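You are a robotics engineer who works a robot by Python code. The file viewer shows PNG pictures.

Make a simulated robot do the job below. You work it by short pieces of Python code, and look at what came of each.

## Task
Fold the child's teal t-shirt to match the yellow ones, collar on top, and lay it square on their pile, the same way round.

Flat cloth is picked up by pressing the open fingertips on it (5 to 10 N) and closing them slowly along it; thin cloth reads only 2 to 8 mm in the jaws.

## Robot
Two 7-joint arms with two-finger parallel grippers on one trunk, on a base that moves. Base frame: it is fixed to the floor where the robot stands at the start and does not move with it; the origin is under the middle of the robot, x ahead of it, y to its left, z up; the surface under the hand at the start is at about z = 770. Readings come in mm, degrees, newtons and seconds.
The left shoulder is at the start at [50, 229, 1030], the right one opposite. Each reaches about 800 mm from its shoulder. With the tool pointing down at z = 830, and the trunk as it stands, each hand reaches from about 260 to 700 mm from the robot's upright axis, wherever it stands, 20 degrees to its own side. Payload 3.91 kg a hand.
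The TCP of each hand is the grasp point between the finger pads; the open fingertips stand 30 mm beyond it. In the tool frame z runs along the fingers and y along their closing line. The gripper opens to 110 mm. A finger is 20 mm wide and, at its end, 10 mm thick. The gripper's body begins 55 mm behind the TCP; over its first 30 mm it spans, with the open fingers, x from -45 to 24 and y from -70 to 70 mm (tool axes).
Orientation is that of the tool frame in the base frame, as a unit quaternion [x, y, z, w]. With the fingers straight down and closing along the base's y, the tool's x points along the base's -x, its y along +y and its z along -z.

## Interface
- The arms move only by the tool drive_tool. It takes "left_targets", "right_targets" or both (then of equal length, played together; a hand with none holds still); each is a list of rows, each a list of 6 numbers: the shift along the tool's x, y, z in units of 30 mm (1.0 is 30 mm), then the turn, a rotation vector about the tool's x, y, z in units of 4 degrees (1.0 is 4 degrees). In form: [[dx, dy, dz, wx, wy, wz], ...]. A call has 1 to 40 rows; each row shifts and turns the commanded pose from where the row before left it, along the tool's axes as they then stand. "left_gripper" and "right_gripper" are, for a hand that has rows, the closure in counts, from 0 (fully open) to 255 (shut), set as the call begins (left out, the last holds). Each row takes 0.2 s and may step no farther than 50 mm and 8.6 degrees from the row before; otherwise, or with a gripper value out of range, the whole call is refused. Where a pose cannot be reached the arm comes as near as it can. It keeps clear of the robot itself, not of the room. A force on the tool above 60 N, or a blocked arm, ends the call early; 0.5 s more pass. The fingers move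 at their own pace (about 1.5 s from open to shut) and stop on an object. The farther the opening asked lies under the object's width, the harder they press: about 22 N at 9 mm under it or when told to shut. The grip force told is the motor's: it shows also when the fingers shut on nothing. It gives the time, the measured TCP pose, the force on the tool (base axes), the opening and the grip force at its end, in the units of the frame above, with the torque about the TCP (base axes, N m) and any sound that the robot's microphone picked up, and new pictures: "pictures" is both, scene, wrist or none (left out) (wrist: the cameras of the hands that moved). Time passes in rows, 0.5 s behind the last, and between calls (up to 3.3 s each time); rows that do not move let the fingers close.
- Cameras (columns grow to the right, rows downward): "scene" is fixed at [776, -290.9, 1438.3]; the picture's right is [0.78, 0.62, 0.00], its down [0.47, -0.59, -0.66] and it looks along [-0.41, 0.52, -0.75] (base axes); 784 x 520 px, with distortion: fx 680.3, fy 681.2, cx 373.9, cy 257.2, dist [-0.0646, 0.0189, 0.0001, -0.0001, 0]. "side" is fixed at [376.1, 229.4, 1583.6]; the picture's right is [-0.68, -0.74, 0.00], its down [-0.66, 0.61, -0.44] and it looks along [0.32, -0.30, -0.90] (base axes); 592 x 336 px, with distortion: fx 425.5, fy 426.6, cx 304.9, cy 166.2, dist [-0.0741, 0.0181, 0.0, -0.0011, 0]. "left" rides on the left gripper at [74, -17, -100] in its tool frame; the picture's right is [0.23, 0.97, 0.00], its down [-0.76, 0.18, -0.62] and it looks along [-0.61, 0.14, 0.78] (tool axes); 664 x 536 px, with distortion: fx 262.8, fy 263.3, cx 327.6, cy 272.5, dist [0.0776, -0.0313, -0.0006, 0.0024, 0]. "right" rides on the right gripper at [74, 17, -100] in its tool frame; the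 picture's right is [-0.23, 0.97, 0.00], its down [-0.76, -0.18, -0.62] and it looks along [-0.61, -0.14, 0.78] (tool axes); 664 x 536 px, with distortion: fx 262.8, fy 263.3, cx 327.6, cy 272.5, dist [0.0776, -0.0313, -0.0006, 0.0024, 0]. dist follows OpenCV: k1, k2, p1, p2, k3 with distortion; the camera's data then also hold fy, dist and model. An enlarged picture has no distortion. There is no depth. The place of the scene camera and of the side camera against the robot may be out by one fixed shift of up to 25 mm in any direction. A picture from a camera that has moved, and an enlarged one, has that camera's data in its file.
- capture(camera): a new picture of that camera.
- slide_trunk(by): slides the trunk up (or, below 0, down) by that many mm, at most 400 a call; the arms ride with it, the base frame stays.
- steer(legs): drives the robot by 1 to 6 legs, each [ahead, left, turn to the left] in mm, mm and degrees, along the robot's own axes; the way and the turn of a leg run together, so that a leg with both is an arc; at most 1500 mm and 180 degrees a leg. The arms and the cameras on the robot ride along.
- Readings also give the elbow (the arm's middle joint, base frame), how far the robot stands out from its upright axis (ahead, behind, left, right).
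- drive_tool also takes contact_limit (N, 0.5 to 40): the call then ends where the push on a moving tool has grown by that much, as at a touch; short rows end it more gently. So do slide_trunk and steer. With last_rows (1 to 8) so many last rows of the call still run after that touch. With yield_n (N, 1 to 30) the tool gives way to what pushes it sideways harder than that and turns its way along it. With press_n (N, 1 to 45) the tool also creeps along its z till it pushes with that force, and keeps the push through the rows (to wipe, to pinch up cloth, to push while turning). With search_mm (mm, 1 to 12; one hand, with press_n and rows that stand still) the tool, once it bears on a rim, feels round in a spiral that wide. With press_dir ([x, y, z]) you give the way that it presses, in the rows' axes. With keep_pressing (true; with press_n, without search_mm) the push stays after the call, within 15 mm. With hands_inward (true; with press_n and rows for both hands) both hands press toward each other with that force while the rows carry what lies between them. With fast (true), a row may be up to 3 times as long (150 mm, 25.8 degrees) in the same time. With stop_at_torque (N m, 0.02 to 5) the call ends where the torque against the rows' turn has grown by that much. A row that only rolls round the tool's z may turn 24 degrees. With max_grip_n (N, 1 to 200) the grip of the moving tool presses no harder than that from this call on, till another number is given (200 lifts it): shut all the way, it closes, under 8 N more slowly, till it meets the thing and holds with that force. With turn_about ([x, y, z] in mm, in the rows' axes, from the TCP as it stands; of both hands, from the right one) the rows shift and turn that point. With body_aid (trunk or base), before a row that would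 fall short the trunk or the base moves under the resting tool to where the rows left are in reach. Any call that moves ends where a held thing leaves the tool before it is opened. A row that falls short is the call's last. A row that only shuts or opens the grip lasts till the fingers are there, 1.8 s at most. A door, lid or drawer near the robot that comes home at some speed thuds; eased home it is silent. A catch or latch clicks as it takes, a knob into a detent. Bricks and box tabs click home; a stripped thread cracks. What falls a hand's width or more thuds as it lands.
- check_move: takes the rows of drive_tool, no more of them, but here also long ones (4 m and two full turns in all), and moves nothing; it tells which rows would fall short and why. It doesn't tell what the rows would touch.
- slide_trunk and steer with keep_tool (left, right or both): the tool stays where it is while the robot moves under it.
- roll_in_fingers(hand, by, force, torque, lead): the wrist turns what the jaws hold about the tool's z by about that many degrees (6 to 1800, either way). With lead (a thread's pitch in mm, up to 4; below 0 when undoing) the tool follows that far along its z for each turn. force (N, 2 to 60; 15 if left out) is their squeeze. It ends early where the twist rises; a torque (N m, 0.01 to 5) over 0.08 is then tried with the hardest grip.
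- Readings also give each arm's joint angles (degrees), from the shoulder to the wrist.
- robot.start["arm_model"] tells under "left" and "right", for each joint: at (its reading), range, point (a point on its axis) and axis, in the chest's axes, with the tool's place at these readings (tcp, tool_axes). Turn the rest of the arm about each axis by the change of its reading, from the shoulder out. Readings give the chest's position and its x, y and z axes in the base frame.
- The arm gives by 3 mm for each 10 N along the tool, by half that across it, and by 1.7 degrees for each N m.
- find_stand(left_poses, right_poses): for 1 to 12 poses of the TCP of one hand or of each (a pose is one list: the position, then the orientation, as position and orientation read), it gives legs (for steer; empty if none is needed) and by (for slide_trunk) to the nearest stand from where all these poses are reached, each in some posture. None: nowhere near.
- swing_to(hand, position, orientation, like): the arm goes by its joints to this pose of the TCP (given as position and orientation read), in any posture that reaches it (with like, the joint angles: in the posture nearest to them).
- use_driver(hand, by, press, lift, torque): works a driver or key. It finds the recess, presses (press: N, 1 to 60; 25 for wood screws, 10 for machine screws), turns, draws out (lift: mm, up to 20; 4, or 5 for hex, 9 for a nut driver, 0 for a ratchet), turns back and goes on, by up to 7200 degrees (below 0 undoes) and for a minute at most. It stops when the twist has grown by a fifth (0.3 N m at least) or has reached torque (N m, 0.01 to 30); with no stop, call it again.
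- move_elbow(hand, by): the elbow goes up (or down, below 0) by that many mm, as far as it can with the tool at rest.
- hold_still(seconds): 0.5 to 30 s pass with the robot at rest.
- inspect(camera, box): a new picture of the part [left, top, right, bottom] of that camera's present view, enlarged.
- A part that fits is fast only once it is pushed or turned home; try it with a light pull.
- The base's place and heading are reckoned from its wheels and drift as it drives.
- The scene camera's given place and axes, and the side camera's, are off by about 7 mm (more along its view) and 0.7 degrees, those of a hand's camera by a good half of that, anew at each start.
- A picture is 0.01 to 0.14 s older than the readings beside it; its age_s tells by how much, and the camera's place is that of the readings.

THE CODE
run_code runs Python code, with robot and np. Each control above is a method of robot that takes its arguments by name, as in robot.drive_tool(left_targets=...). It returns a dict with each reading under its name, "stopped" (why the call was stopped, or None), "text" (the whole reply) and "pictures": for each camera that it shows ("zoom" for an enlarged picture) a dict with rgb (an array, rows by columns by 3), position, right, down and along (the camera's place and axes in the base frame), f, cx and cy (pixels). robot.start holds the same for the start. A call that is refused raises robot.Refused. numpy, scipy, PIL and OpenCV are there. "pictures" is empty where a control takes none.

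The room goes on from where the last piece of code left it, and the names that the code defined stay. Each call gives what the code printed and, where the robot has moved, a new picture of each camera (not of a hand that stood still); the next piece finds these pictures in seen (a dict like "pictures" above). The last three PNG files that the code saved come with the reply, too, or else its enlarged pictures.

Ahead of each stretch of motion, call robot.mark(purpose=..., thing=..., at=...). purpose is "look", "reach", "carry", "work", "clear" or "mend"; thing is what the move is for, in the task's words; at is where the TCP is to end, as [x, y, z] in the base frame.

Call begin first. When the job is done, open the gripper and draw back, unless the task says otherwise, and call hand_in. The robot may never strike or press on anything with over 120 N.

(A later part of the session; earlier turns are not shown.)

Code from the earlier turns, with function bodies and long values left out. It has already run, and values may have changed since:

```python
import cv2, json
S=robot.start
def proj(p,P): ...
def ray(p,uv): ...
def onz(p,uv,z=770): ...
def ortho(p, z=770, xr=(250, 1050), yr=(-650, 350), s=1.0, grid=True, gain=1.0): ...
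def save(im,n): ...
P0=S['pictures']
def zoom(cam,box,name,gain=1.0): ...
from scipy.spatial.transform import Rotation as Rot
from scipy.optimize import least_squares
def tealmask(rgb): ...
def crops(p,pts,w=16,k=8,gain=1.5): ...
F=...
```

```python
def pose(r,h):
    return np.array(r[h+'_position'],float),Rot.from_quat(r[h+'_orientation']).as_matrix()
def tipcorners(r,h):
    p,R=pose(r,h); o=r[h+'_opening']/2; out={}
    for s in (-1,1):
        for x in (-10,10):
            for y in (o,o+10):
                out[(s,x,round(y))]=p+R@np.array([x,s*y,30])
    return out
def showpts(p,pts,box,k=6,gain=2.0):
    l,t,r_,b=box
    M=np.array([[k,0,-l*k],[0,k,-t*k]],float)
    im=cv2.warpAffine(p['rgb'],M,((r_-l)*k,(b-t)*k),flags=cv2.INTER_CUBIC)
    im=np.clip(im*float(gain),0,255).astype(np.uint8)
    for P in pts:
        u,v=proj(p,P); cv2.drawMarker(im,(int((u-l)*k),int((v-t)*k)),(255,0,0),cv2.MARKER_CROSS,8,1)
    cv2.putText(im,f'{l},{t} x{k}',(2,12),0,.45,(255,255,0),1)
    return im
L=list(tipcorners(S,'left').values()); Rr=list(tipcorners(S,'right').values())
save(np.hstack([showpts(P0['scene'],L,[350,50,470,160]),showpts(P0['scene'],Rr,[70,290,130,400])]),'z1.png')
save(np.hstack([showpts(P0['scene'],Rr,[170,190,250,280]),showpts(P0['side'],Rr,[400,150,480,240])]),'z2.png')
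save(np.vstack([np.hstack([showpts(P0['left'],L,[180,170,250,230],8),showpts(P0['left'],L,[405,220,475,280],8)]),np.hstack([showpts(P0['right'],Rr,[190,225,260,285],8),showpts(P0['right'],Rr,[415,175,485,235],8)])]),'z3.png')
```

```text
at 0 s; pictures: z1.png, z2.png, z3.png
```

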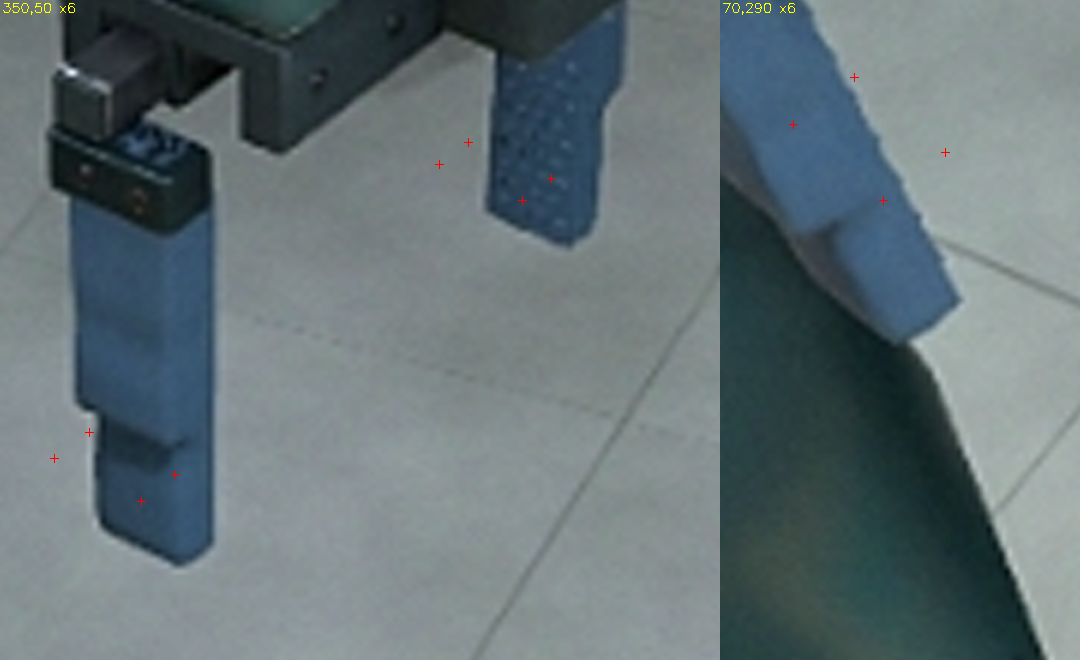

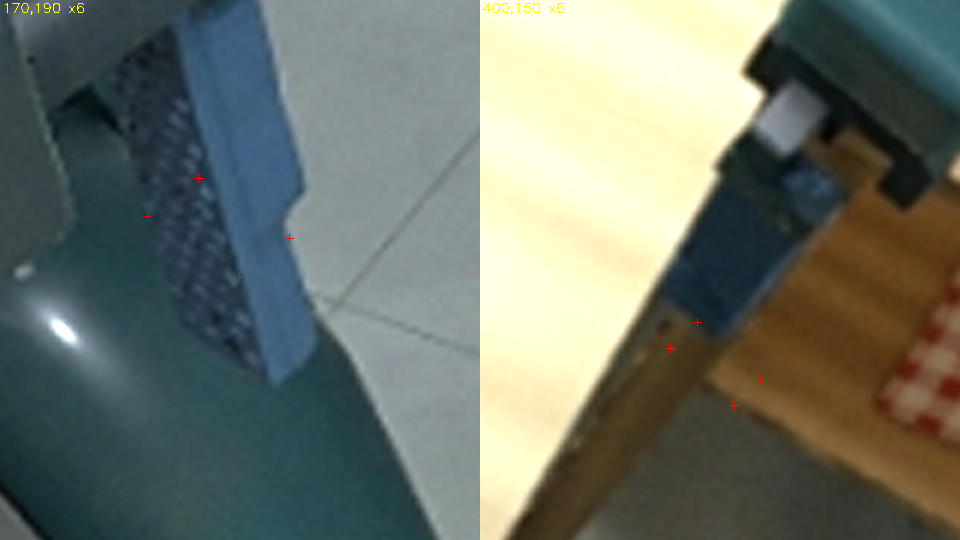

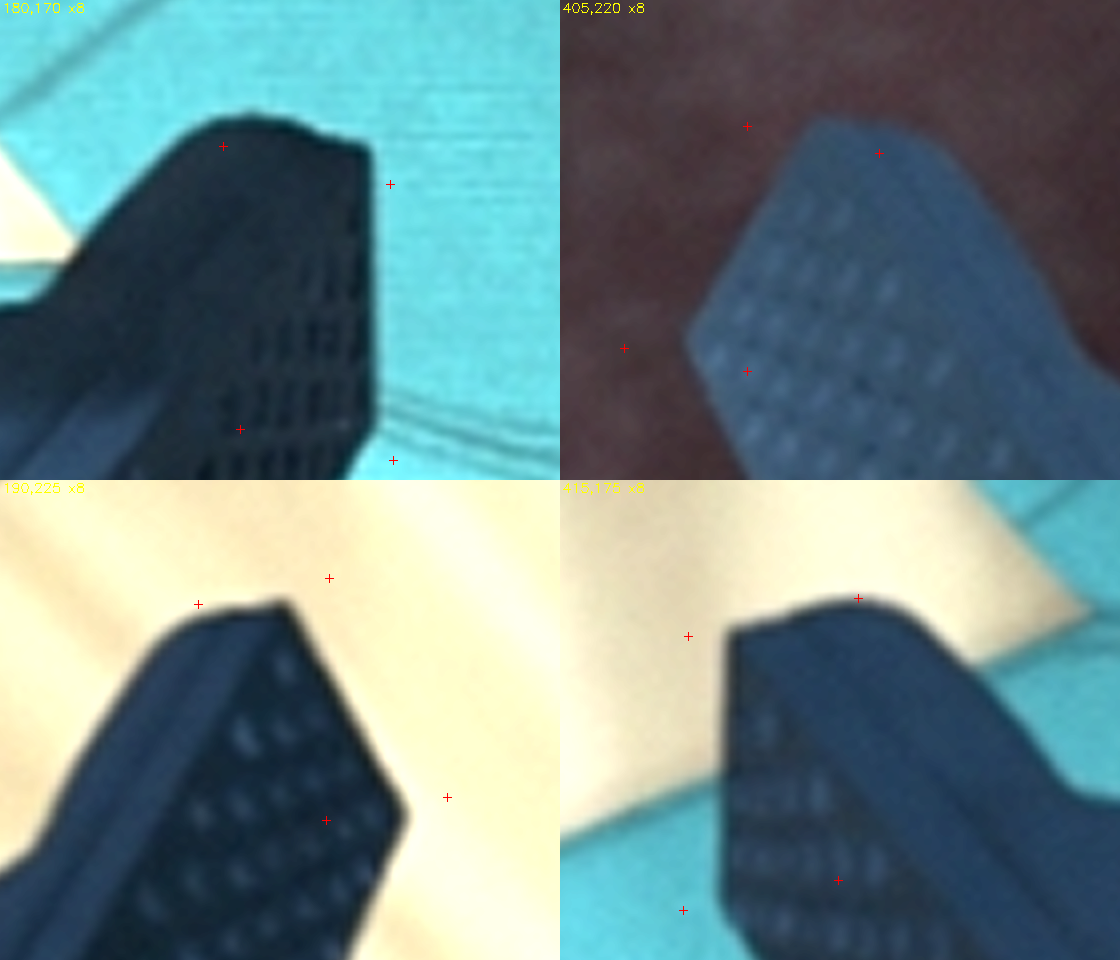

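```python
F={'scene':{'cuffNt':(360.5,291.3),'cuffNb':(370.7,365),'pitN':(403.7,365.7),'colN':(546.7,281.7),'colF':(630.5,309.6),'pitF':(705,482),'cuffFb':(738.3,509),'tabL':(373,209)},
'side':{'cuffNb':(334.4,247),'pitN':(314.5,244.3),'colN':(208.2,291.4),'colF':(166.6,259.5),'pitF':(185.3,158.2),'cuffFb':(177,143.6),'cuffFt':(130.7,161.5),'hemF':(259,76.6),'hemN':(380.3,145.2),'tabR':(517,43)},
'left':{'cuffNt':(234,122.7),'cuffNb':(168.5,174.5),'colN':(332,271),'colF':(330.3,316.5),'tabL':(367.3,64.5)},
'right':{'cuffNt':(545.5,87),'cuffNb':(466.5,174),'pitN':(481.5,191.3),'colN':(639.3,203),'colF':(627,258.8),'hemN':(314.7,262),'tabR':(54.5,293.7)}}
# (cam,hand,s,x_tool,outer,uv,w)
T=[('left','left',-1,1,0,(226.25,188.5),1),('left','left',-1,-1,0,(227,223.1),1),('left','left',1,1,0,(436.5,235.25),1),('left','left',1,-1,0,(420.75,262.75),1),
('right','right',-1,1,0,(225.9,240),1),('right','right',-1,-1,0,(241.1,267.25),1),('right','right',1,1,0,(435.9,193.75),1),('right','right',1,-1,0,(435,228.1),1),
('scene','left',-1,-1,1,(380.2,144.5),.7),('scene','left',-1,1,1,(366.7,138),.7),('scene','left',-1,-1,0,(385.7,140.8),.7),('scene','left',1,1,0,(431.2,84.7),.7),('scene','left',1,-1,0,(445,91.3),.7),
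('scene','right',-1,-1,1,(100,347.5),.7),('scene','right',-1,-1,0,(110.2,340),.7),('scene','right',1,-1,0,(215.8,254.3),.7),('scene','right',1,1,0,(200.5,244.2),.7)]
names=sorted({n for c in F for n in F[c]}); cams=['scene','side','left','right']
def corr(p,d):
    q=dict(p); A=np.stack([p['right'],p['down'],p['along']],1)
    U,_,Vt=np.linalg.svd(A); A=U@Vt
    q['position']=p['position']+A@d[:3]
    B=A@Rot.from_rotvec(np.radians(d[3:6])).as_matrix()
    q['right'],q['down'],q['along']=B.T
    return q
x0=np.concatenate([np.zeros(24+3+3),[770],np.concatenate([onz(P0[[c for c in cams if n in F[c]][0]],F[[c for c in cams if n in F[c]][0]][n])[0,:2] for n in names])])
def unpack(x):
    C={}
    for i,c in enumerate(cams):
        C[c]=corr(P0[c],x[6*i:6*i+6])
        if i<2: C[c]['position']=C[c]['position']+x[24:27]
    pts={n:np.array([*x[31+2*i:33+2*i],x[30]+(0 if n.startswith('tab') else 3)]) for i,n in enumerate(names)}
    return C,pts
def res(x):
    C,pts=unpack(x); r=[]
    for c in F:
        for n in F[c]: r+=list((proj(C[c],pts[n])-F[c][n])/0.6)
    for c,h,s,xx,o,uv,w in T:
        p,R=pose(S,h); P=p+R@np.array([xx*(10+x[27]),s*(55+x[28]+o*9),30+x[29]])
        r+=list((proj(C[c],P)-uv)*w/0.8)
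    for i in range(4):
        k=1 if i<2 else .55
        r+=list(x[6*i:6*i+3]/(np.array([4,4,6])*k))+list(x[6*i+3:6*i+6]/(.45*k))
    r+=list(x[24:27]/14)+list(x[27:30]/1.5)+[(x[30]-770)/8]
    return np.array(r)
o=least_squares(res,x0); X=o.x; C,pts=unpack(X)
print(np.round(X[:24].reshape(4,6),2),X[24:31].round(1),np.abs(o.fun).max(),np.sqrt((o.fun**2).mean()))
cov=np.linalg.inv(o.jac.T@o.jac); print('sd z',np.sqrt(cov[30,30]))
for n in names: print(n,pts[n].round(1))
e=pts['tabL']-pts['tabR']; print('table heading',np.degrees(np.arctan2(-e[0],e[1])),np.linalg.norm(e))
e=pts['hemF']-pts['hemN']; print('hem',np.degrees(np.arctan2(e[1],e[0])),np.linalg.norm(e))
e=pts['pitF']-pts['pitN']; print('pit',np.degrees(np.arctan2(e[1],e[0])),np.linalg.norm(e))
```

```text
[[-0.6  -2.78  4.4  -0.1  -0.31  0.61]
 [ 0.07 -1.63  2.53 -0.1   0.02  0.33]
 [-2.45  1.36  3.79  0.09  0.3  -0.26]
 [ 0.92 -0.31  3.4   0.12 -0.22  0.26]] [-1.450e+01  1.090e+01  1.000e+00 -4.000e-01  1.200e+00 -9.000e-01
  7.691e+02] 1.7641257338916225 0.5655082318245368
sd z 1.6280718690975748
colF [690.5 303.7 772.1]
colN [587.1 280.1 772.1]
cuffFb [883.3 139.2 772.1]
cuffFt [918.6 238.5 772.1]
cuffNb [487.6  48.  772.1]
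cuffNt [411.6 123.  772.1]
hemF [ 901.6 -109.8  772.1]
hemN [ 579.7 -183.7  772.1]
pitF [845.3 146.2 772.1]
pitN [517.8  70.9 772.1]
tabL [330.4 250.3 769.1]
tabR [ 542.5 -662.4  769.1]
table heading 13.078579581381327 937.0350551139281
hem 12.924533231546832 330.24640564191765
pit 12.950118712159028 336.0878539484887
at 0 s; pictures: none, as the robot has not moved
```

```python
TH=np.radians(13.0); RT=Rot.from_euler('z',TH).as_matrix()  # table->base
def t2b(p): return np.asarray(p,float)@RT.T
def b2t(p): return np.asarray(p,float)@RT
DC={c:X[6*i:6*i+6].copy() for i,c in enumerate(cams)}; SH=X[24:27].copy()
def cal(p,c):
    q=corr(p,DC[c])
    if c in('scene','side'): q['position']=q['position']+SH
    for k in ('position','right','down','along'): q[k]=b2t(q[k])
    return q
CT={c:cal(P0[c],c) for c in cams}
for n in names: print(n,b2t(pts[n]).round(1))
save(ortho(CT['side'],772,xr=(360,1000),yr=(-360,200),s=1.7,gain=1.4),'o1.png')
save(ortho(CT['side'],800,xr=(600,950),yr=(-750,-400),s=2.6,gain=1.4),'o2.png')
def tri(obs):
    A=np.zeros((3,3));b=np.zeros(3)
    for p,uv in obs:
        d=ray(p,uv)[0]; d/=np.linalg.norm(d); M=np.eye(3)-np.outer(d,d); A+=M; b+=M@p['position']
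    P=np.linalg.solve(A,b); return P,[np.round(proj(p,P)-uv,1) for p,uv in obs]
print('side table foot',onz(CT['right'],[277,105],0),onz(CT['side'],[403,252],0),onz(CT['side'],[517,320],0))
for z in (500,600,700,750): print(z,onz(CT['right'],[[226,188],[85,0]],z).round(),onz(CT['side'],[[485,186],[592,243]],z).round())
print('left leg',onz(CT['right'],[433,30],0),onz(CT['left'],[332,62],0))
save(np.clip(cv2.resize(P0['left']['rgb'][320:400,0:60],None,fx=9,fy=9,interpolation=cv2.INTER_CUBIC)*1.0,0,255).astype(np.uint8),'o3.png')
```

```text
colF [741.1 140.6 772.1]
colN [635.  140.9 772.1]
cuffFb [891.9 -63.  772.1]
cuffFt [948.7  25.7 772.1]
cuffNb [485.9 -62.9 772.1]
cuffNt [428.7  27.3 772.1]
hemF [ 853.8 -309.8  772.1]
hemN [ 523.5 -309.3  772.1]
pitF [856.5 -47.7 772.1]
pitN [520.4 -47.4 772.1]
tabL [378.3 169.6 769.1]
tabR [ 379.6 -767.4  769.1]
side table foot [[ 334.44121632 -395.91822117    0.        ]] [[ 332.86986826 -395.84019027    0.        ]] [[-134.49888686 -405.85567287    0.        ]]
500 [[ 404. -501.  500.]
 [  52. -502.  500.]] [[ 253. -517.  500.]
 [ -62. -528.  500.]]
600 [[ 387. -449.  600.]
 [  91. -450.  600.]] [[ 267. -456.  600.]
 [ -18. -465.  600.]]
700 [[ 370. -397.  700.]
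 [ 130. -398.  700.]] [[ 282. -394.  700.]
 [  25. -403.  700.]]
750 [[ 362. -371.  750.]
 [ 149. -372.  750.]] [[ 289. -363.  750.]
 [  47. -371.  750.]]
left leg [[390.79242409 142.36873294   0.        ]] [[387.85830731 145.64316572   0.        ]]
at 0 s; pictures: o1.png, o2.png, o3.png
```

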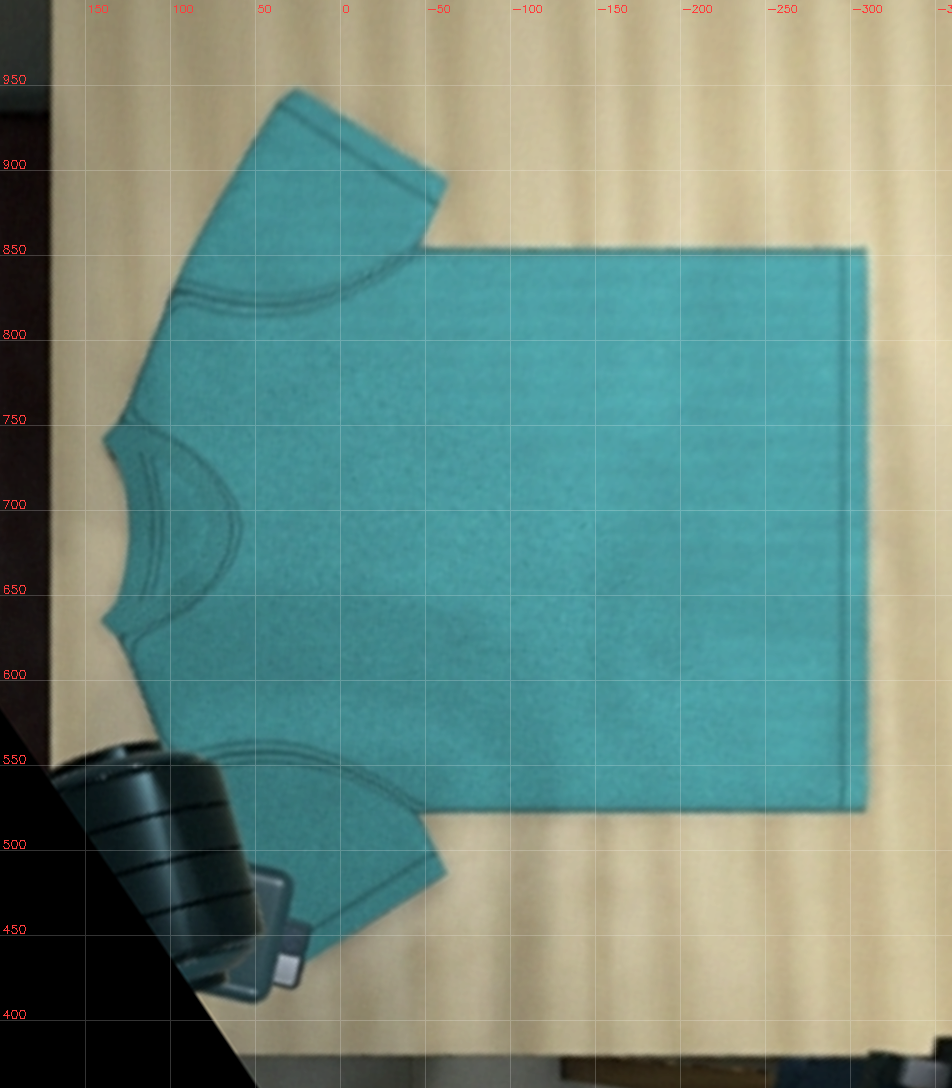

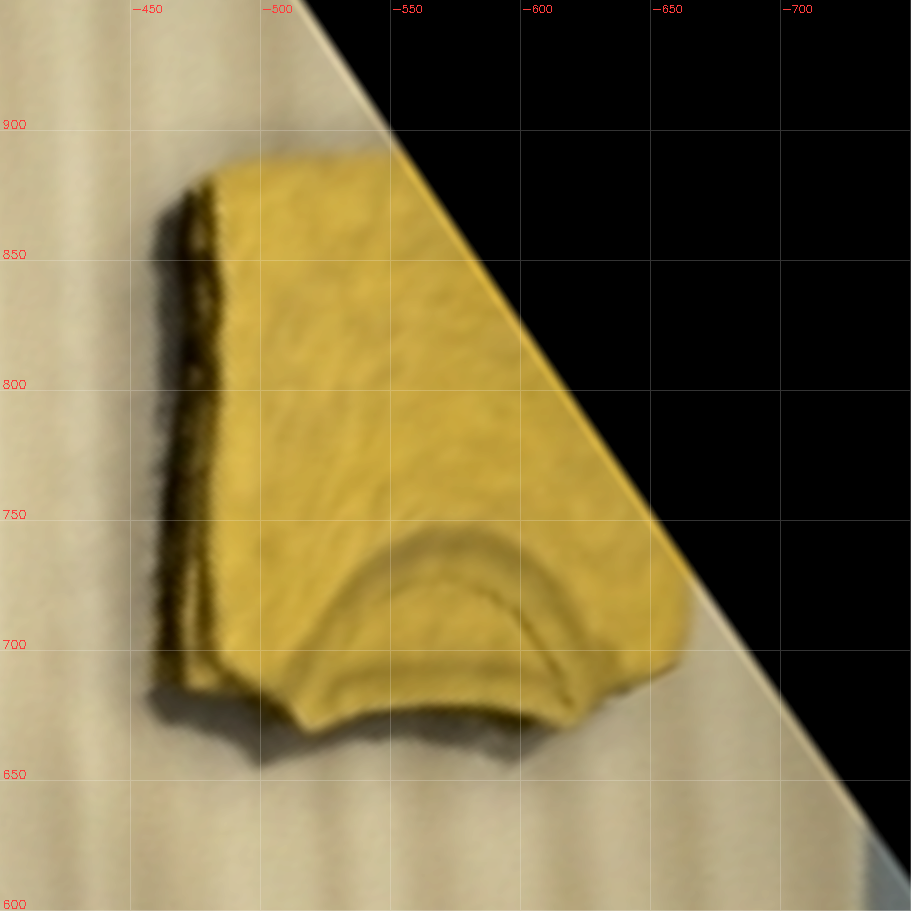

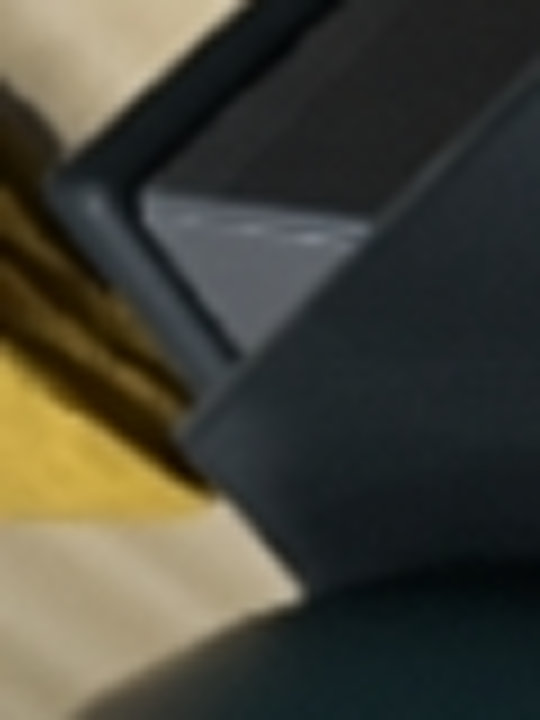

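```python
R0=np.array([[-1,0,0],[0,1,0],[0,0,-1.]])
def ori(yaw=0,tilt=0,roll=0):
    # table frame; tilt>0: fingers point away along the yawed u ; roll about the yawed u axis
    return Rot.from_euler('z',yaw,degrees=True).as_matrix()@Rot.from_euler('y',-tilt,degrees=True).as_matrix()@Rot.from_euler('x',roll,degrees=True).as_matrix()@R0
print(ori(0,30)[:,2])
def P7(p,R): return list(t2b(p))+list(Rot.from_matrix(RT@R).as_quat())
for u in (800,850,900,950,1000,1100):
    r=robot.find_stand(left_poses=[P7([u,10,800],ori(0,0))],right_poses=[P7([u-85,-295,800],ori(0,0))])
    print(u,r['text'])
for u in (690,890):
  for t in (0,45,80):
    r=robot.find_stand(left_poses=[P7([u,-500,830 if u<700 else 1030],ori(0,t))],right_poses=[P7([u,-645,830 if u<700 else 1030],ori(0,t))])
    print(u,t,r['text'])
```

```text
[ 0.5        0.        -0.8660254]
800 legs: None
by: None
850 legs: None
by: None
900 legs: None
by: None
950 legs: None
by: None
1000 legs: None
by: None
1100 legs: None
by: None
690 0 legs: None
by: None
690 45 legs: None
by: None
690 80 legs: None
by: None
890 0 legs: None
by: None
890 45 legs: None
by: None
890 80 legs: None
by: None
at 0 s; pictures: scene, side
```

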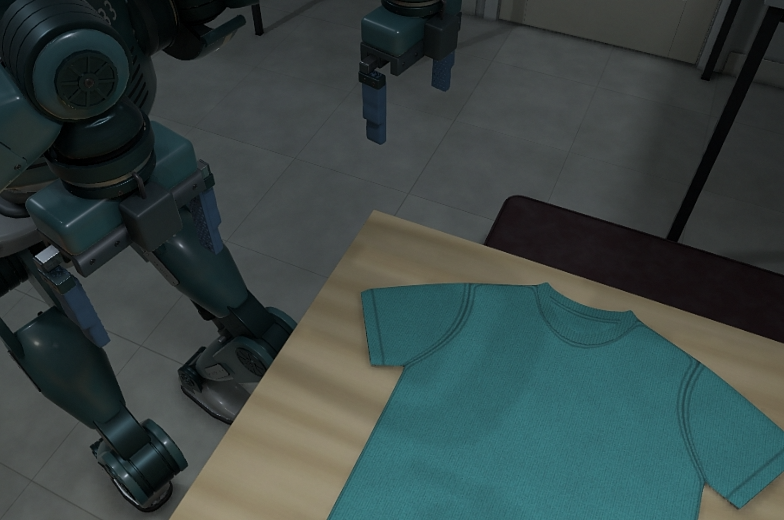

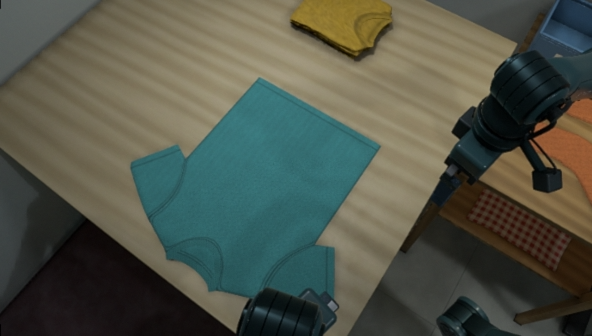

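```python
import time
def fs(l=None,r=None):
    kw={}
    if l: kw['left_poses']=l
    if r: kw['right_poses']=r
    t=time.time(); q=robot.find_stand(**kw)
    if q['legs'] is None: return None,round(time.time()-t,1)
    x,y,h=2.6,0.5,0
    return q['legs'],q['by'],round(time.time()-t,1)
for u in (500,600,650,700,750,800,850,900):
    print(u,fs([P7([u,10,800],ori(0,0))]))
for u in (800,850,925):
    print(u,'tilt45',fs([P7([u,10,800],ori(0,45))]))
for u in (690,780,890):
    print(u,'pile R',fs(None,[P7([u,-571,830],ori(0,0))]), fs(None,[P7([u,-571,830],ori(-20,45))]))
```

```text
500 ([], 0.0, 0.3)
600 ([[75.0, 0.0, 0.0]], 0.0, 0.3)
650 ([[75.0, 0.0, 0.0], [0.0, 0.0, -15.0]], 0.0, 0.3)
700 ([[75.0, 0.0, 0.0], [0.0, 0.0, -30.0]], 0.0, 0.3)
750 ([[75.0, 0.0, 0.0], [0.0, 0.0, -30.0]], 0.0, 0.3)
800 ([[75.0, 0.0, 0.0], [0.0, 0.0, -60.0]], 0.0, 0.3)
850 ([[75.0, 0.0, 0.0], [0.0, 0.0, -60.0]], 0.0, 0.3)
900 (None, 0.3)
800 tilt45 ([[75.0, 0.0, 0.0], [0.0, 0.0, -15.0]], 0.0, 0.3)
850 tilt45 ([[75.0, 0.0, 0.0], [0.0, 0.0, -30.0]], 0.0, 0.3)
925 tilt45 ([[75.0, 0.0, 0.0], [0.0, 0.0, -60.0]], 0.0, 0.3)
690 pile R ([[75.0, -75.0, 0.0], [0.0, 0.0, 60.0]], 0.0, 0.5) ([[75.0, 0.0, 0.0], [0.0, 0.0, 30.0]], 0.0, 0.3)
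780 pile R (None, 0.3) ([[75.0, -75.0, 0.0], [0.0, 0.0, 60.0]], 0.0, 0.4)
890 pile R (None, 0.3) (None, 0.5)
at 0 s; pictures: scene, side
```

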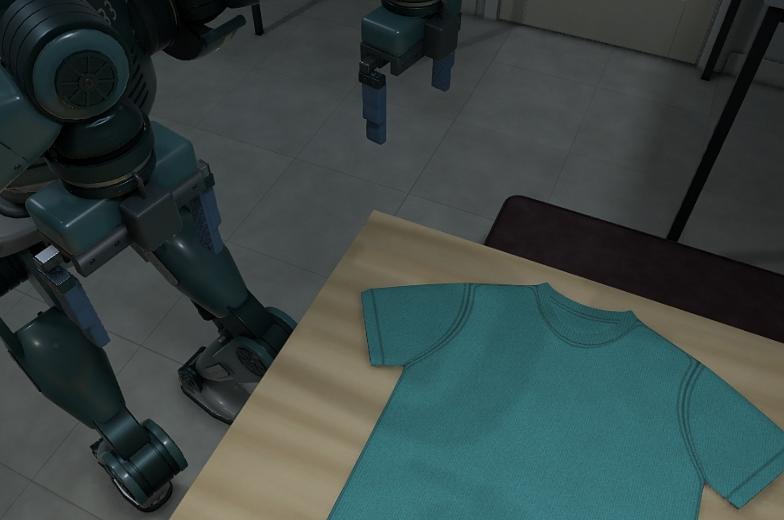

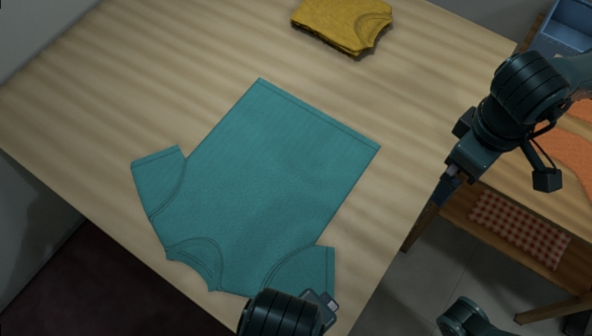

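```python
za=zoom('scene',[0,150,330,520],'z1.png',2.5)
zb=zoom('side',[400,230,592,336],'z2.png',2.5)
zc=zoom('right',[200,0,664,240],'z3.png',2.5)
print(za['rgb'].shape,zb['rgb'].shape,za['f'],za['cx'],za['cy'],zb['f'],zb['cx'],zb['cy'])
```

```text
(521, 784, 3) (335, 592, 3) 935.0 584.3 150.0 1230.6 -276.9 -181.4
at 0 s; pictures: z1.png, z2.png, z3.png
```

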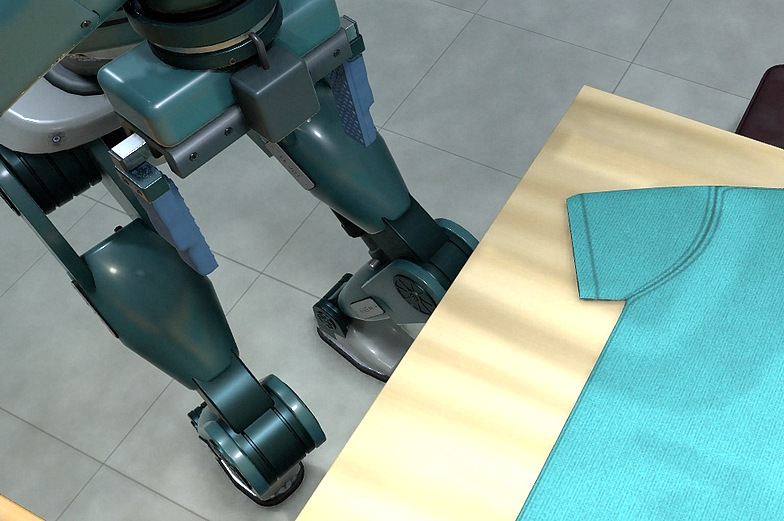

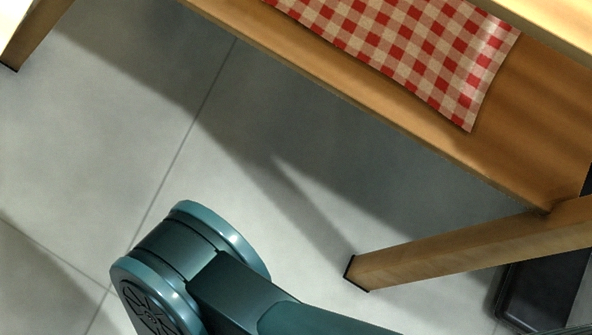

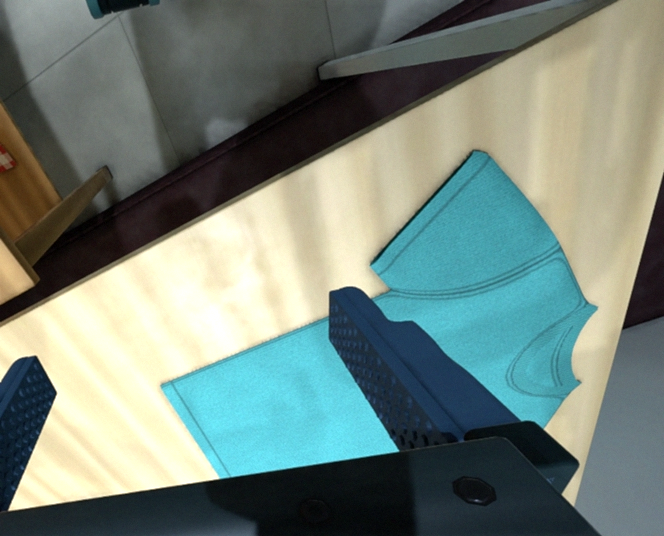

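```python
def calb(p,c):
    q=corr(p,DC[c])
    if c in('scene','side'): q['position']=q['position']+SH
    return q
A,B,Cc=calb(za,'scene'),calb(zb,'side'),calb(zc,'right')
print('knee inner disc centre',tri([(A,(298,408)),(B,(148,310))]))
print('thigh tip',tri([(A,(250,412)),(B,(203,267))]))
def ony(p,uv,y):
    r=ray(p,uv); t=(y-p['position'][1])/r[:,1]; return (p['position']+r*t[:,None]).round()
print('left knee outer face centre',ony(A,[[412,292]],85),ony(A,[[412,292]],65))
print('knee front right cam',[onz(Cc,[[120,12]],z).round() for z in (250,300,350)])
for y in (-120,-160): print('thigh top, hip',y,ony(A,[[100,240],[135,222],[45,175],[60,150],[0,130],[200,385]],y))
print('side table',onz(cal(za,'scene'),[[0,497],[45,520]],700))
```

```text
knee inner disc centre (array([169.99388077, -97.79368914, 403.40608665]), [array([1.4, 0.1]), array([1.9, 0.1])])
thigh tip (array([ 168.18600623, -143.50618372,  465.00877991]), [array([3.3, 0.3]), array([4.4, 0.2])])
left knee outer face centre [[183.  85. 445.]] [[215.  65. 499.]]
knee front right cam [array([[ 189., -168.,  250.]]), array([[ 197., -164.,  300.]]), array([[ 205., -160.,  350.]])]
thigh top, hip -120 [[-144. -120.  501.]
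 [  59. -120.  704.]
 [-200. -120.  585.]
 [ -51. -120.  735.]
 [-277. -120.  614.]
 [-134. -120.  132.]]
thigh top, hip -160 [[  87. -160.  741.]
 [ 238. -160.  891.]
 [  45. -160.  803.]
 [ 156. -160.  914.]
 [ -12. -160.  825.]
 [  94. -160.  466.]]
side table [[ 125.43951542 -384.9927379   700.        ]
 [ 172.22859639 -383.11503042  700.        ]]
at 0 s; pictures: none, as the robot has not moved
```

```python
AM=S['arm_model']
def rotm(a,t):
    a=np.asarray(a,float);a=a/np.linalg.norm(a);K=np.array([[0,-a[2],a[1]],[a[2],0,-a[0]],[-a[1],a[0],0]])
    return np.eye(3)+np.sin(t)*K+(1-np.cos(t))*K@K
def fk(h,q,full=False):
    m=AM[h]; R=np.eye(3); t=np.zeros(3); P=[];Ax=[]
    for i in range(7):
        p=np.array(m['point'][i]); P.append(R@p+t); Ax.append(R@np.array(m['axis'][i]))
        Ri=rotm(m['axis'][i],np.radians(q[i]-m['at'][i])); ti=p-Ri@p
        t=R@ti+t; R=R@Ri
    pos=R@np.array(m['tcp'])+t; Rt=R@np.array(m['tool_axes']).T
    return (pos,Rt,np.array(P),np.array(Ax)) if full else (pos,Rt)
print(fk('left',AM['left']['at']))
def ik(h,p,R,q0=None,n=80):
    m=AM[h]; lo,hi=np.array(m['range']).T; lo=lo+1;hi=hi-.5; lo[3]=12
    q=np.clip(np.array(m['at'] if q0 is None else q0,float),lo,hi)
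    for it in range(n):
        pos,Rt,P,Ax=fk(h,q,True)
        e=np.r_[p-pos,Rot.from_matrix(R@Rt.T).as_rotvec()*200]
        if np.linalg.norm(e)<.3: break
        J=np.vstack([np.cross(Ax,pos-P).T,Ax.T*200]); free=np.ones(7,bool)
        for k in range(3):
            Jf=J*free; dq=np.degrees(Jf.T@np.linalg.solve(Jf@Jf.T+400*np.eye(6),e))
            bad=((q<=lo)&(dq<0))|((q>=hi)&(dq>0))
            if not (bad&free).any(): break
            free&=~bad
        dq*=min(1,15/max(1e-6,np.abs(dq).max())); q=np.clip(q+dq,lo,hi)
    return q,np.linalg.norm(e)
def tochest(st,p,R):
    # st=(u0,v0,heading rel. table, chest z)
    A=Rot.from_euler('z',st[2],degrees=True).as_matrix()
    return A.T@(np.array(p,float)-[st[0],st[1],st[3]]),A.T@R
def test(st,h,p,R,q0=None):
    q,e=ik(h,*tochest(st,p,R),q0); return round(e,1),q.round()
for st in [(200,-120,0,1030),(220,-130,0,1030)]:
    print(st)
    for t in (0,15,25,35): print(' far sleeve',t,test(st,'left',[925,10,800],ori(0,t)),' far hem',test(st,'right',[840,-295,800],ori(0,t)))
    for t in (0,15,30): print(' near sleeve',t,test(st,'left',[452,10,800],ori(0,t)),' near hem',test(st,'right',[537,-295,800],ori(0,t)))
    for t in (0,15,30): print(' pile far',t,test(st,'right',[875,-571,835],ori(0,t)),' pile near',test(st,'right',[690,-571,835],ori(0,t)))
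    for t in (0,20,40):
        print(' R at shoulder near',t,test(st,'right',[612,105,800],ori(60,t)),' far',test(st,'right',[765,105,800],ori(45,t)))
        print(' L at hem near',t,test(st,'left',[612,-290,800],ori(-50,t)),' far',test(st,'left',[765,-290,800],ori(-40,t)))
```

```text
(array([402. , 230.2, -21.4]), array([[-1.0e+00, -1.3e-03,  2.0e-04],
       [-1.3e-03,  1.0e+00,  3.0e-04],
       [-2.0e-04,  3.0e-04, -1.0e+00]]))
(200, -120, 0, 1030)
 far sleeve 0 (np.float64(52.9), array([  85.,   -3.,  -80.,   12., -102.,   77., -165.]))  far hem (np.float64(0.1), array([  83.,   12.,  -80.,   35., -101.,   89., -157.]))
 far sleeve 15 (np.float64(18.3), array([  84.,   -3.,  -78.,   12., -107.,   69., -164.]))  far hem (np.float64(0.3), array([  80.,   24.,  -80.,   61., -110.,   79., -143.]))
 far sleeve 25 (np.float64(0.2), array([  82.,    2.,  -78.,   23., -113.,   64., -156.]))  far hem (np.float64(0.2), array([  78.,   29.,  -81.,   73., -118.,   72., -135.]))
 far sleeve 35 (np.float64(0.1), array([  79.,   12.,  -80.,   45., -124.,   58., -141.]))  far hem (np.float64(0.0), array([  76.,   33.,  -83.,   81., -129.,   66., -126.]))
 near sleeve 0 (np.float64(0.5), array([  76.,   44.,  -87.,  144., -102.,   94.,  -81.]))  near hem (np.float64(0.1), array([  74.,   52.,  -81.,  130., -100.,   93., -103.]))
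 near sleeve 15 (np.float64(31.0), array([  76.,   37.,  -91.,  144., -113.,  100.,  -74.]))  near hem (np.float64(0.0), array([  74.,   55.,  -85.,  140., -117.,   90.,  -96.]))
 near sleeve 30 (np.float64(54.9), array([  73.,   26.,  -97.,  144., -129.,  113.,  -64.]))  near hem (np.float64(15.9), array([  75.,   54.,  -92.,  144., -134.,   90.,  -90.]))
 pile far 0 (np.float64(59.8), array([  92.,   36.,  -98.,   36.,  -90.,   78., -171.]))  pile near (np.float64(0.1), array([  78.,   65.,  -74.,   80.,  -96.,   94., -166.]))
 pile far 15 (np.float64(33.1), array([  91.,   41.,  -98.,   44.,  -90.,   67., -171.]))  pile near (np.float64(0.1), array([  74.,   75.,  -73.,   93.,  -99.,   78., -162.]))
 pile far 30 (np.float64(11.5), array([  91.,   48.,  -99.,   53.,  -90.,   53., -171.]))  pile near (np.float64(0.0), array([  71.,   83.,  -75.,  103., -105.,   59., -157.]))
 R at shoulder near 0 (np.float64(21.5), array([  84.,  -22.,  -90.,   57.,  -97.,   85., -161.]))  far (np.float64(71.7), array([  87.,  -22.,  -97.,   35.,  -87.,   71., -167.]))
 L at hem near 0 (np.float64(0.0), array([  82.,  -17.,  -88.,   63.,  -98.,   90., -150.]))  far (np.float64(39.4), array([  85.,  -22.,  -90.,   30.,  -94.,   79., -168.]))
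 R at shoulder near 20 (np.float64(0.3), array([  80.,  -15.,  -89.,   71., -110.,   73., -152.]))  far (np.float64(25.3), array([  83.,  -22.,  -90.,   37., -102.,   62., -165.]))
 L at hem near 20 (np.float64(0.0), array([  80.,   -5.,  -89.,   85., -113.,   76., -138.]))  far (np.float64(0.1), array([  81.,  -18.,  -84.,   39., -108.,   70., -162.]))
 R at shoulder near 40 (np.float64(0.1), array([  76.,   -5.,  -91.,   88., -129.,   57., -139.]))  far (np.float64(0.2), array([  77.,  -16.,  -87.,   49., -121.,   50., -153.]))
 L at hem near 40 (np.float64(0.2), array([  76.,    3.,  -92.,   99., -136.,   64., -125.]))  far (np.float64(0.0), array([  77.,   -5.,  -87.,   65., -127.,   54., -143.]))
(220, -130, 0, 1030)
 far sleeve 0 (np.float64(37.4), array([  85.,   -2.,  -80.,   12., -101.,   80., -166.]))  far hem (np.float64(0.1), array([  82.,   17.,  -80.,   47., -101.,   90., -150.]))
 far sleeve 15 (np.float64(2.4), array([  84.,   -3.,  -78.,   12., -107.,   72., -165.]))  far hem (np.float64(0.1), array([  80.,   26.,  -80.,   69., -110.,   80., -138.]))
 far sleeve 25 (np.float64(0.1), array([  81.,   11.,  -80.,   42., -116.,   67., -148.]))  far hem (np.float64(0.1), array([  78.,   31.,  -82.,   79., -119.,   73., -130.]))
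 far sleeve 35 (np.float64(0.2), array([  78.,   18.,  -81.,   56., -126.,   61., -136.]))  far hem (np.float64(0.0), array([  76.,   34.,  -83.,   87., -130.,   68., -122.]))
 near sleeve 0 (np.float64(16.5), array([ 76.,  44., -87., 144., -99.,  95., -81.]))  near hem (np.float64(0.2), array([  74.,   51.,  -82.,  134., -100.,   94.,  -99.]))
 near sleeve 15 (np.float64(47.1), array([  76.,   36.,  -91.,  144., -110.,  101.,  -73.]))  near hem (np.float64(0.1), array([  74.,   53.,  -86.,  143., -118.,   92.,  -91.]))
 near sleeve 30 (np.float64(69.8), array([  75.,   22., -101.,  144., -126.,  114.,  -57.]))  near hem (np.float64(28.2), array([  77.,   49.,  -95.,  144., -132.,   93.,  -84.]))
 pile far 0 (np.float64(46.1), array([  92.,   37.,  -97.,   39.,  -90.,   81., -171.]))  pile near (np.float64(0.0), array([  77.,   69.,  -73.,   87.,  -95.,   94., -163.]))
 pile far 15 (np.float64(20.8), array([  91.,   43.,  -97.,   48.,  -90.,   69., -171.]))  pile near (np.float64(0.1), array([  74.,   78.,  -73.,   99.,  -99.,   77., -159.]))
 pile far 30 (np.float64(1.0), array([  90.,   51.,  -97.,   58.,  -91.,   54., -171.]))  pile near (np.float64(0.0), array([  71.,   86.,  -75.,  108., -106.,   59., -153.]))
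 R at shoulder near 0 (np.float64(28.7), array([  79.,  -22.,  -84.,   60., -105.,   89., -157.]))  far (np.float64(69.4), array([  87.,  -22.,  -95.,   37.,  -90.,   72., -164.]))
 L at hem near 0 (np.float64(0.2), array([  82.,  -14.,  -89.,   71.,  -98.,   90., -145.]))  far (np.float64(24.3), array([  85.,  -22.,  -90.,   31.,  -94.,   82., -166.]))
 R at shoulder near 20 (np.float64(0.3), array([  80.,  -17.,  -90.,   73., -110.,   73., -149.]))  far (np.float64(23.4), array([  83.,  -22.,  -90.,   40., -103.,   63., -161.]))
 L at hem near 20 (np.float64(0.0), array([  80.,   -3.,  -90.,   91., -114.,   77., -134.]))  far (np.float64(0.1), array([  81.,  -13.,  -85.,   51., -110.,   72., -155.]))
 R at shoulder near 40 (np.float64(0.1), array([  76.,   -7.,  -93.,   89., -131.,   58., -135.]))  far (np.float64(0.1), array([  77.,  -16.,  -88.,   54., -123.,   51., -148.]))
 L at hem near 40 (np.float64(0.2), array([  75.,    4.,  -93.,  105., -138.,   66., -122.]))  far (np.float64(0.2), array([  76.,   -1.,  -88.,   73., -130.,   57., -138.]))
at 0 s; pictures: none, as the robot has not moved
```

```python
def leg_to(r,u,v,hd):
    x,y,h=r['robot x, y, heading']; T_=t2b([u,v,0])[:2]; dh=hd+13-h
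    d=T_-[x,y]; a=np.radians(h+dh/2); s=np.sinc(np.radians(dh/2)/np.pi)
    return [float((d[0]*np.cos(a)+d[1]*np.sin(a))/s),float((-d[0]*np.sin(a)+d[1]*np.cos(a))/s),float(dh)]
def stand(r):
    x,y,h=r['robot x, y, heading']; p=b2t([x,y,0]); return (round(p[0],1),round(p[1],1),round(h-13,1),r['chest position'][2])
def tp(r,h):
    p,R=pose(r,h); return b2t(p),RT.T@R
def brief(r):
    print('t',r['clock'],'stopped',r['stopped'],'stand',stand(r))
    for h in('left','right'):
        p,R=tp(r,h); tip=p+R[:,2]*30
        print(h,'tcp',p.round(1),'tip',tip.round(1),'z',R[:,2].round(2),'y',R[:,1].round(2),'F',r[h+'_force'],'open',r[h+'_opening'],'grip',r[h+'_grasp_force'],'q',np.round(r[h+'_joint angles']))
lg=leg_to(S,135,-112,0); print(lg)
robot.mark(purpose='reach',thing="teal t-shirt, near sleeve and hem",at=[float(a) for a in t2b([445,12,800])])
r=robot.steer(legs=[lg]); brief(r); print(r['text'])
```

```text
[144.48078601377858, -96.40673233968187, 13.0]
t 5.8 stopped stopped in leg 1: the robot was blocked (the scanner: something stands in the base's way); the commanded pose is now the measured one stand (np.float64(104.6), np.float64(-92.8), -1.9, 1029.8)
left tcp [ 516.3  120.5 1008.8] tip [516.3 120.5 978.8] z [ 0.  0. -1.] y [0.03 1.   0.  ] F [0.4, 0.9, -0.1] open 109.8 grip 0.0 q [  98.   51.  -68.  108.  -75.  115. -118.]
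right tcp [ 501.2 -227.4 1035.3] tip [ 501.2 -227.4 1005.3] z [ 0.  0. -1.] y [0.04 1.   0.  ] F [0.4, -1.2, -0.3] open 110.1 grip 0.1 q [ 102.   31.  -68.  102.  -73.  115. -104.]
clock: 5.8
left_position: [476.0, 233.6, 1008.8]
left_orientation: [-0.096, 0.995, 0.0, 0.0]
left_force: [0.4, 0.9, -0.1]
left_moment: [-0.01, -0.01, 0.02]
left_opening: 109.8
left_grasp_force: 0.0
left_joint angles: [97.9, 50.9, -67.6, 108.2, -75.2, 115.2, -118.3]
left_elbow: [289.3, 431.1, 1068.5]
right_position: [539.5, -108.8, 1035.3]
right_orientation: [-0.095, 0.996, 0.0, 0.0]
right_force: [0.4, -1.2, -0.3]
right_moment: [0.02, -0.04, -0.01]
right_opening: 110.1
right_grasp_force: 0.1
right_joint angles: [101.7, 31.4, -67.6, 101.8, -72.9, 115.2, -103.7]
right_elbow: [508.3, -377.6, 1093.5]
trunk travel left (down, up): [-250.0, 253.0]
robot x, y, heading: [122.8, -66.9, 11.1]
stands out: [448.0, 295.0, 528.0, 442.0]
chest position: [125.2, -68.1, 1029.8]
chest axes: [[0.982, 0.1889, 0.0], [-0.1889, 0.982, 0.0], [0.0, 0.0, 1.0]]
stops so far: 1
stopped in leg 1: the robot was blocked (the scanner: something stands in the base's way); the commanded pose is now the measured one
at 6 s; pictures: scene, right, left, side
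```

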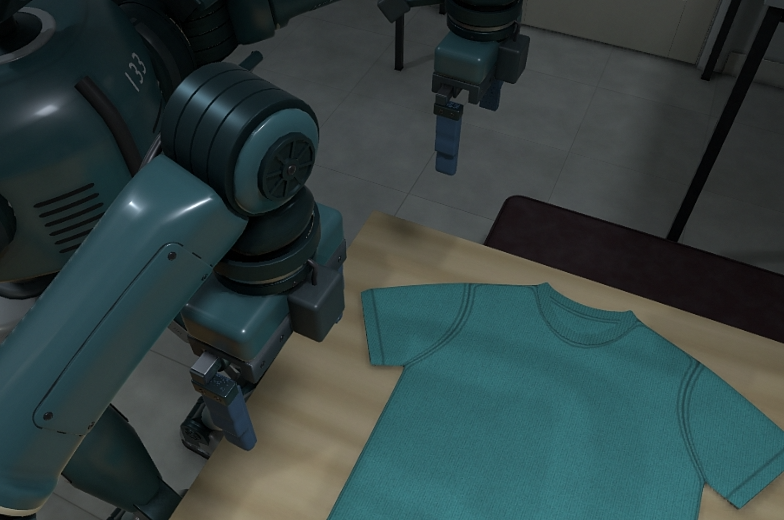

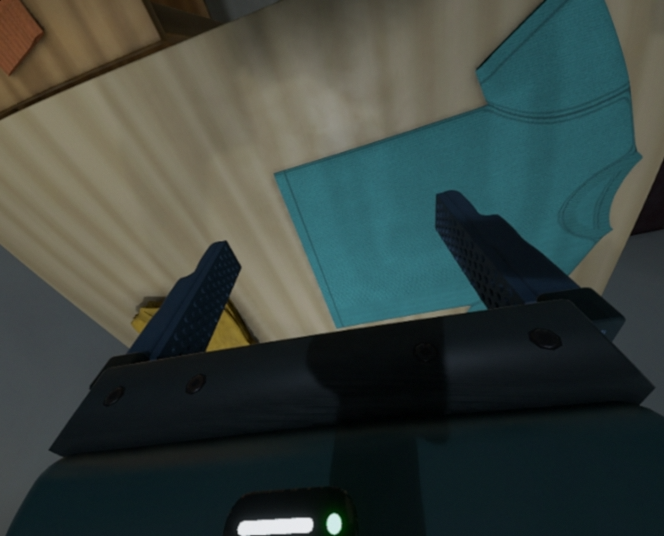

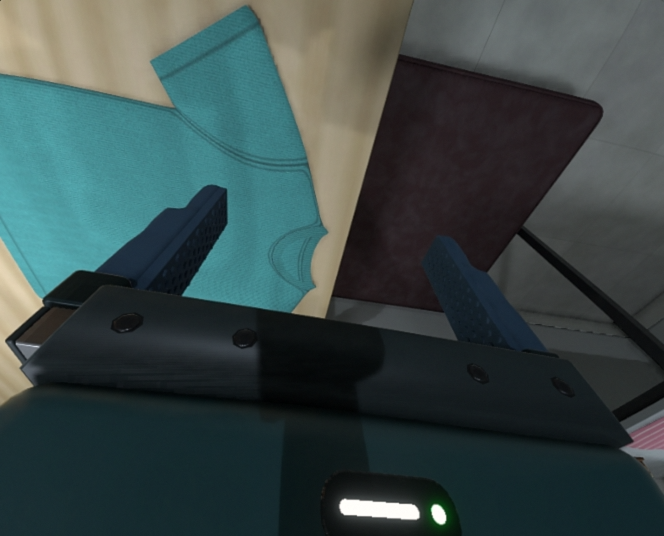

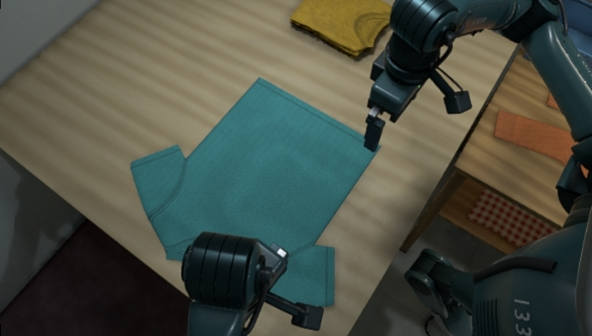

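```python
R1=r
def stand_after(r,legs):
    u,v,h,_=stand(r)
    for a,l,t in legs:
        c,s=np.cos(np.radians(h)),np.sin(np.radians(h)); u+=a*c-l*s; v+=a*s+l*c; h+=t
    return round(u),round(v),round(h)
found={}
for hnd in('left','right'):
  for (u,v) in [(800,-100),(850,-100),(900,-100),(950,-100),(1000,-100),(850,100),(900,100),(850,300),(700,600),(300,900),(850,-300),(900,-300),(780,-571),(875,-571),(700,-750),(300,-950),(100,-1000),(875,-700)]:
    kw={hnd+'_poses':[P7([u,v,830],ori(0,0))]}
    q=robot.find_stand(**kw)
    print(hnd,(u,v),q['legs'],q['by'],stand_after(R1,q['legs']) if q['legs'] else '')
```

```text
left (800, -100) [[-75.0, 0.0, 0.0], [0.0, 0.0, -60.0]] 0.0 (30, -90, -62)
left (850, -100) None None 
left (900, -100) None None 
left (950, -100) None None 
left (1000, -100) None None 
left (850, 100) None None 
left (900, 100) None None 
left (850, 300) None None 
left (700, 600) [[-75.0, 450.0, 0.0], [0.0, 0.0, -30.0]] 0.0 (45, 359, -32)
left (300, 900) [[-75.0, 375.0, 0.0]] 0.0 (42, 284, -2)
left (850, -300) None None 
left (900, -300) None None 
left (780, -571) None None 
left (875, -571) None None 
left (700, -750) None None 
left (300, -950) None None 
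left (100, -1000) None None 
left (875, -700) None None 
right (800, -100) [[-75.0, 75.0, 0.0], [0.0, 0.0, 60.0]] 0.0 (32, -15, 58)
right (850, -100) None None 
right (900, -100) None None 
right (950, -100) None None 
right (1000, -100) None None 
right (850, 100) None None 
right (900, 100) None None 
right (850, 300) [[-75.0, 300.0, 0.0], [0.0, 0.0, 90.0]] 0.0 (40, 210, 88)
right (700, 600) [[-75.0, 525.0, 0.0], [0.0, 0.0, 60.0]] 0.0 (47, 434, 58)
right (300, 900) [[-75.0, 825.0, 0.0]] 0.0 (57, 734, -2)
right (850, -300) None None 
right (900, -300) None None 
right (780, -571) None None 
right (875, -571) None None 
right (700, -750) None None 
right (300, -950) None None 
right (100, -1000) None None 
right (875, -700) None None
at 6 s; pictures: scene, side
```

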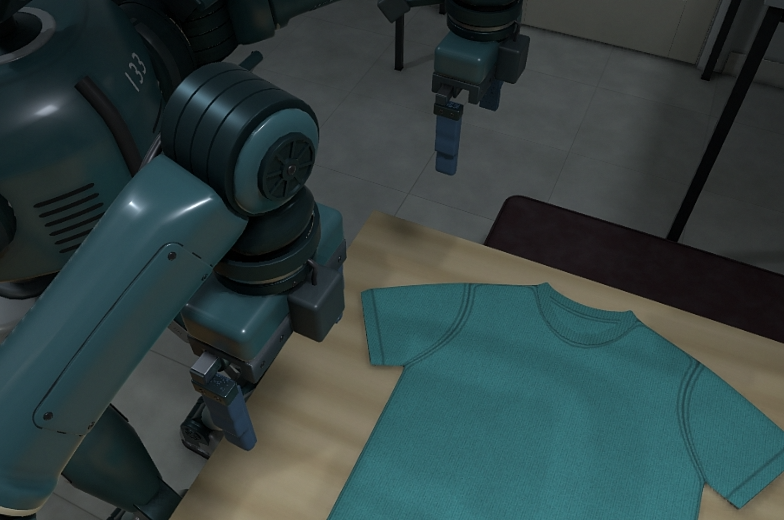

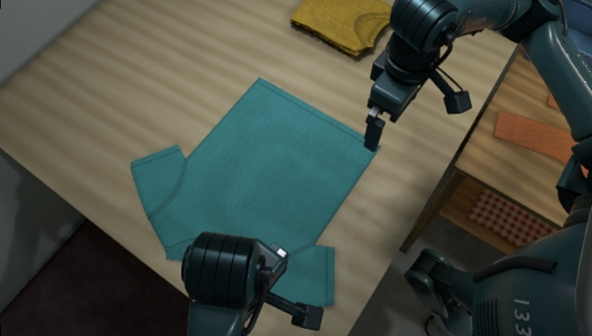

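```python
for hnd,(u,v) in [('left',(850,700)),('left',(900,900)),('left',(1000,1000)),('right',(850,600)),('right',(900,800)),('right',(1000,1000)),('right',(800,1200)),('left',(800,1400)),('right',(-500,-900)),('right',(-200,-800)),('right',(100,-800)),('right',(100,-900)),('left',(700,-100)),('left',(750,-100)),('right',(700,-100)),('right',(650,-571)),('right',(700,-571))]:
    q=robot.find_stand(**{hnd+'_poses':[P7([u,v,830],ori(0,0))]})
    print(hnd,(u,v),q['legs'],q['by'],stand_after(R1,q['legs']) if q['legs'] else '')
print(onz(CT['left'],[[612,75],[560,71],[400,71]],0).round())
c={k:cal(seen[k],k) for k in seen}
print(seen.keys())
c={k:cal(R1['pictures'][k],k) for k in R1['pictures']}; print(c.keys())
W={k:cal(robot.capture(camera=k)['pictures'][k],k) for k in('left','right')}
print('right',onz(W['right'],[[274.5,174],[337,327],[476,70],[641,155],[612,230]],772).round(1))
print('left',onz(W['left'],[[151,61],[248,5],[328,232],[315,287]],772).round(1))
```

```text
left (850, 700) [[-75.0, 675.0, 0.0], [0.0, 0.0, -60.0]] 0.0 (52, 584, -62)
left (900, 900) None None 
left (1000, 1000) None None 
right (850, 600) [[-75.0, 750.0, 0.0], [0.0, 0.0, 60.0]] 0.0 (55, 659, 58)
right (900, 800) None None 
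right (1000, 1000) None None 
right (800, 1200) [[-75.0, 1200.0, 0.0], [0.0, 0.0, 90.0]] 0.0 (69, 1109, 88)
left (800, 1400) [[-75.0, 1200.0, 0.0], [0.0, 0.0, -60.0]] 0.0 (69, 1109, -62)
right (-500, -900) [[-675.0, -150.0, 0.0]] -200.0 (-575, -220, -2)
right (-200, -800) [[-300.0, 0.0, 0.0]] 0.0 (-195, -83, -2)
right (100, -800) [] 0.0 
right (100, -900) [] 0.0 
left (700, -100) [[-75.0, 0.0, 0.0], [0.0, 0.0, -60.0]] 0.0 (30, -90, -62)
left (750, -100) [[-75.0, 0.0, 0.0], [0.0, 0.0, -60.0]] 0.0 (30, -90, -62)
right (700, -100) [[-75.0, 0.0, 0.0], [0.0, 0.0, 60.0]] 0.0 (30, -90, 58)
right (650, -571) [] 0.0 
right (700, -571) None None 
[[ 420. 1061.    0.]
 [ 412.  884.    0.]
 [ 410.  368.    0.]]
dict_keys(['scene', 'right', 'left', 'side'])
dict_keys(['scene'])
right [[ 524.4 -305.5  772. ]
 [ 850.3 -301.7  772. ]
 [ 484.2  -57.9  772. ]
 [ 630.3  144.1  772. ]
 [ 741.4  146.5  772. ]]
left [[485.7 -62.  772. ]
 [427.7  29.2 772. ]
 [633.8 143.7 772. ]
 [742.4 143.3 772. ]]
at 6 s; pictures: scene, side
```

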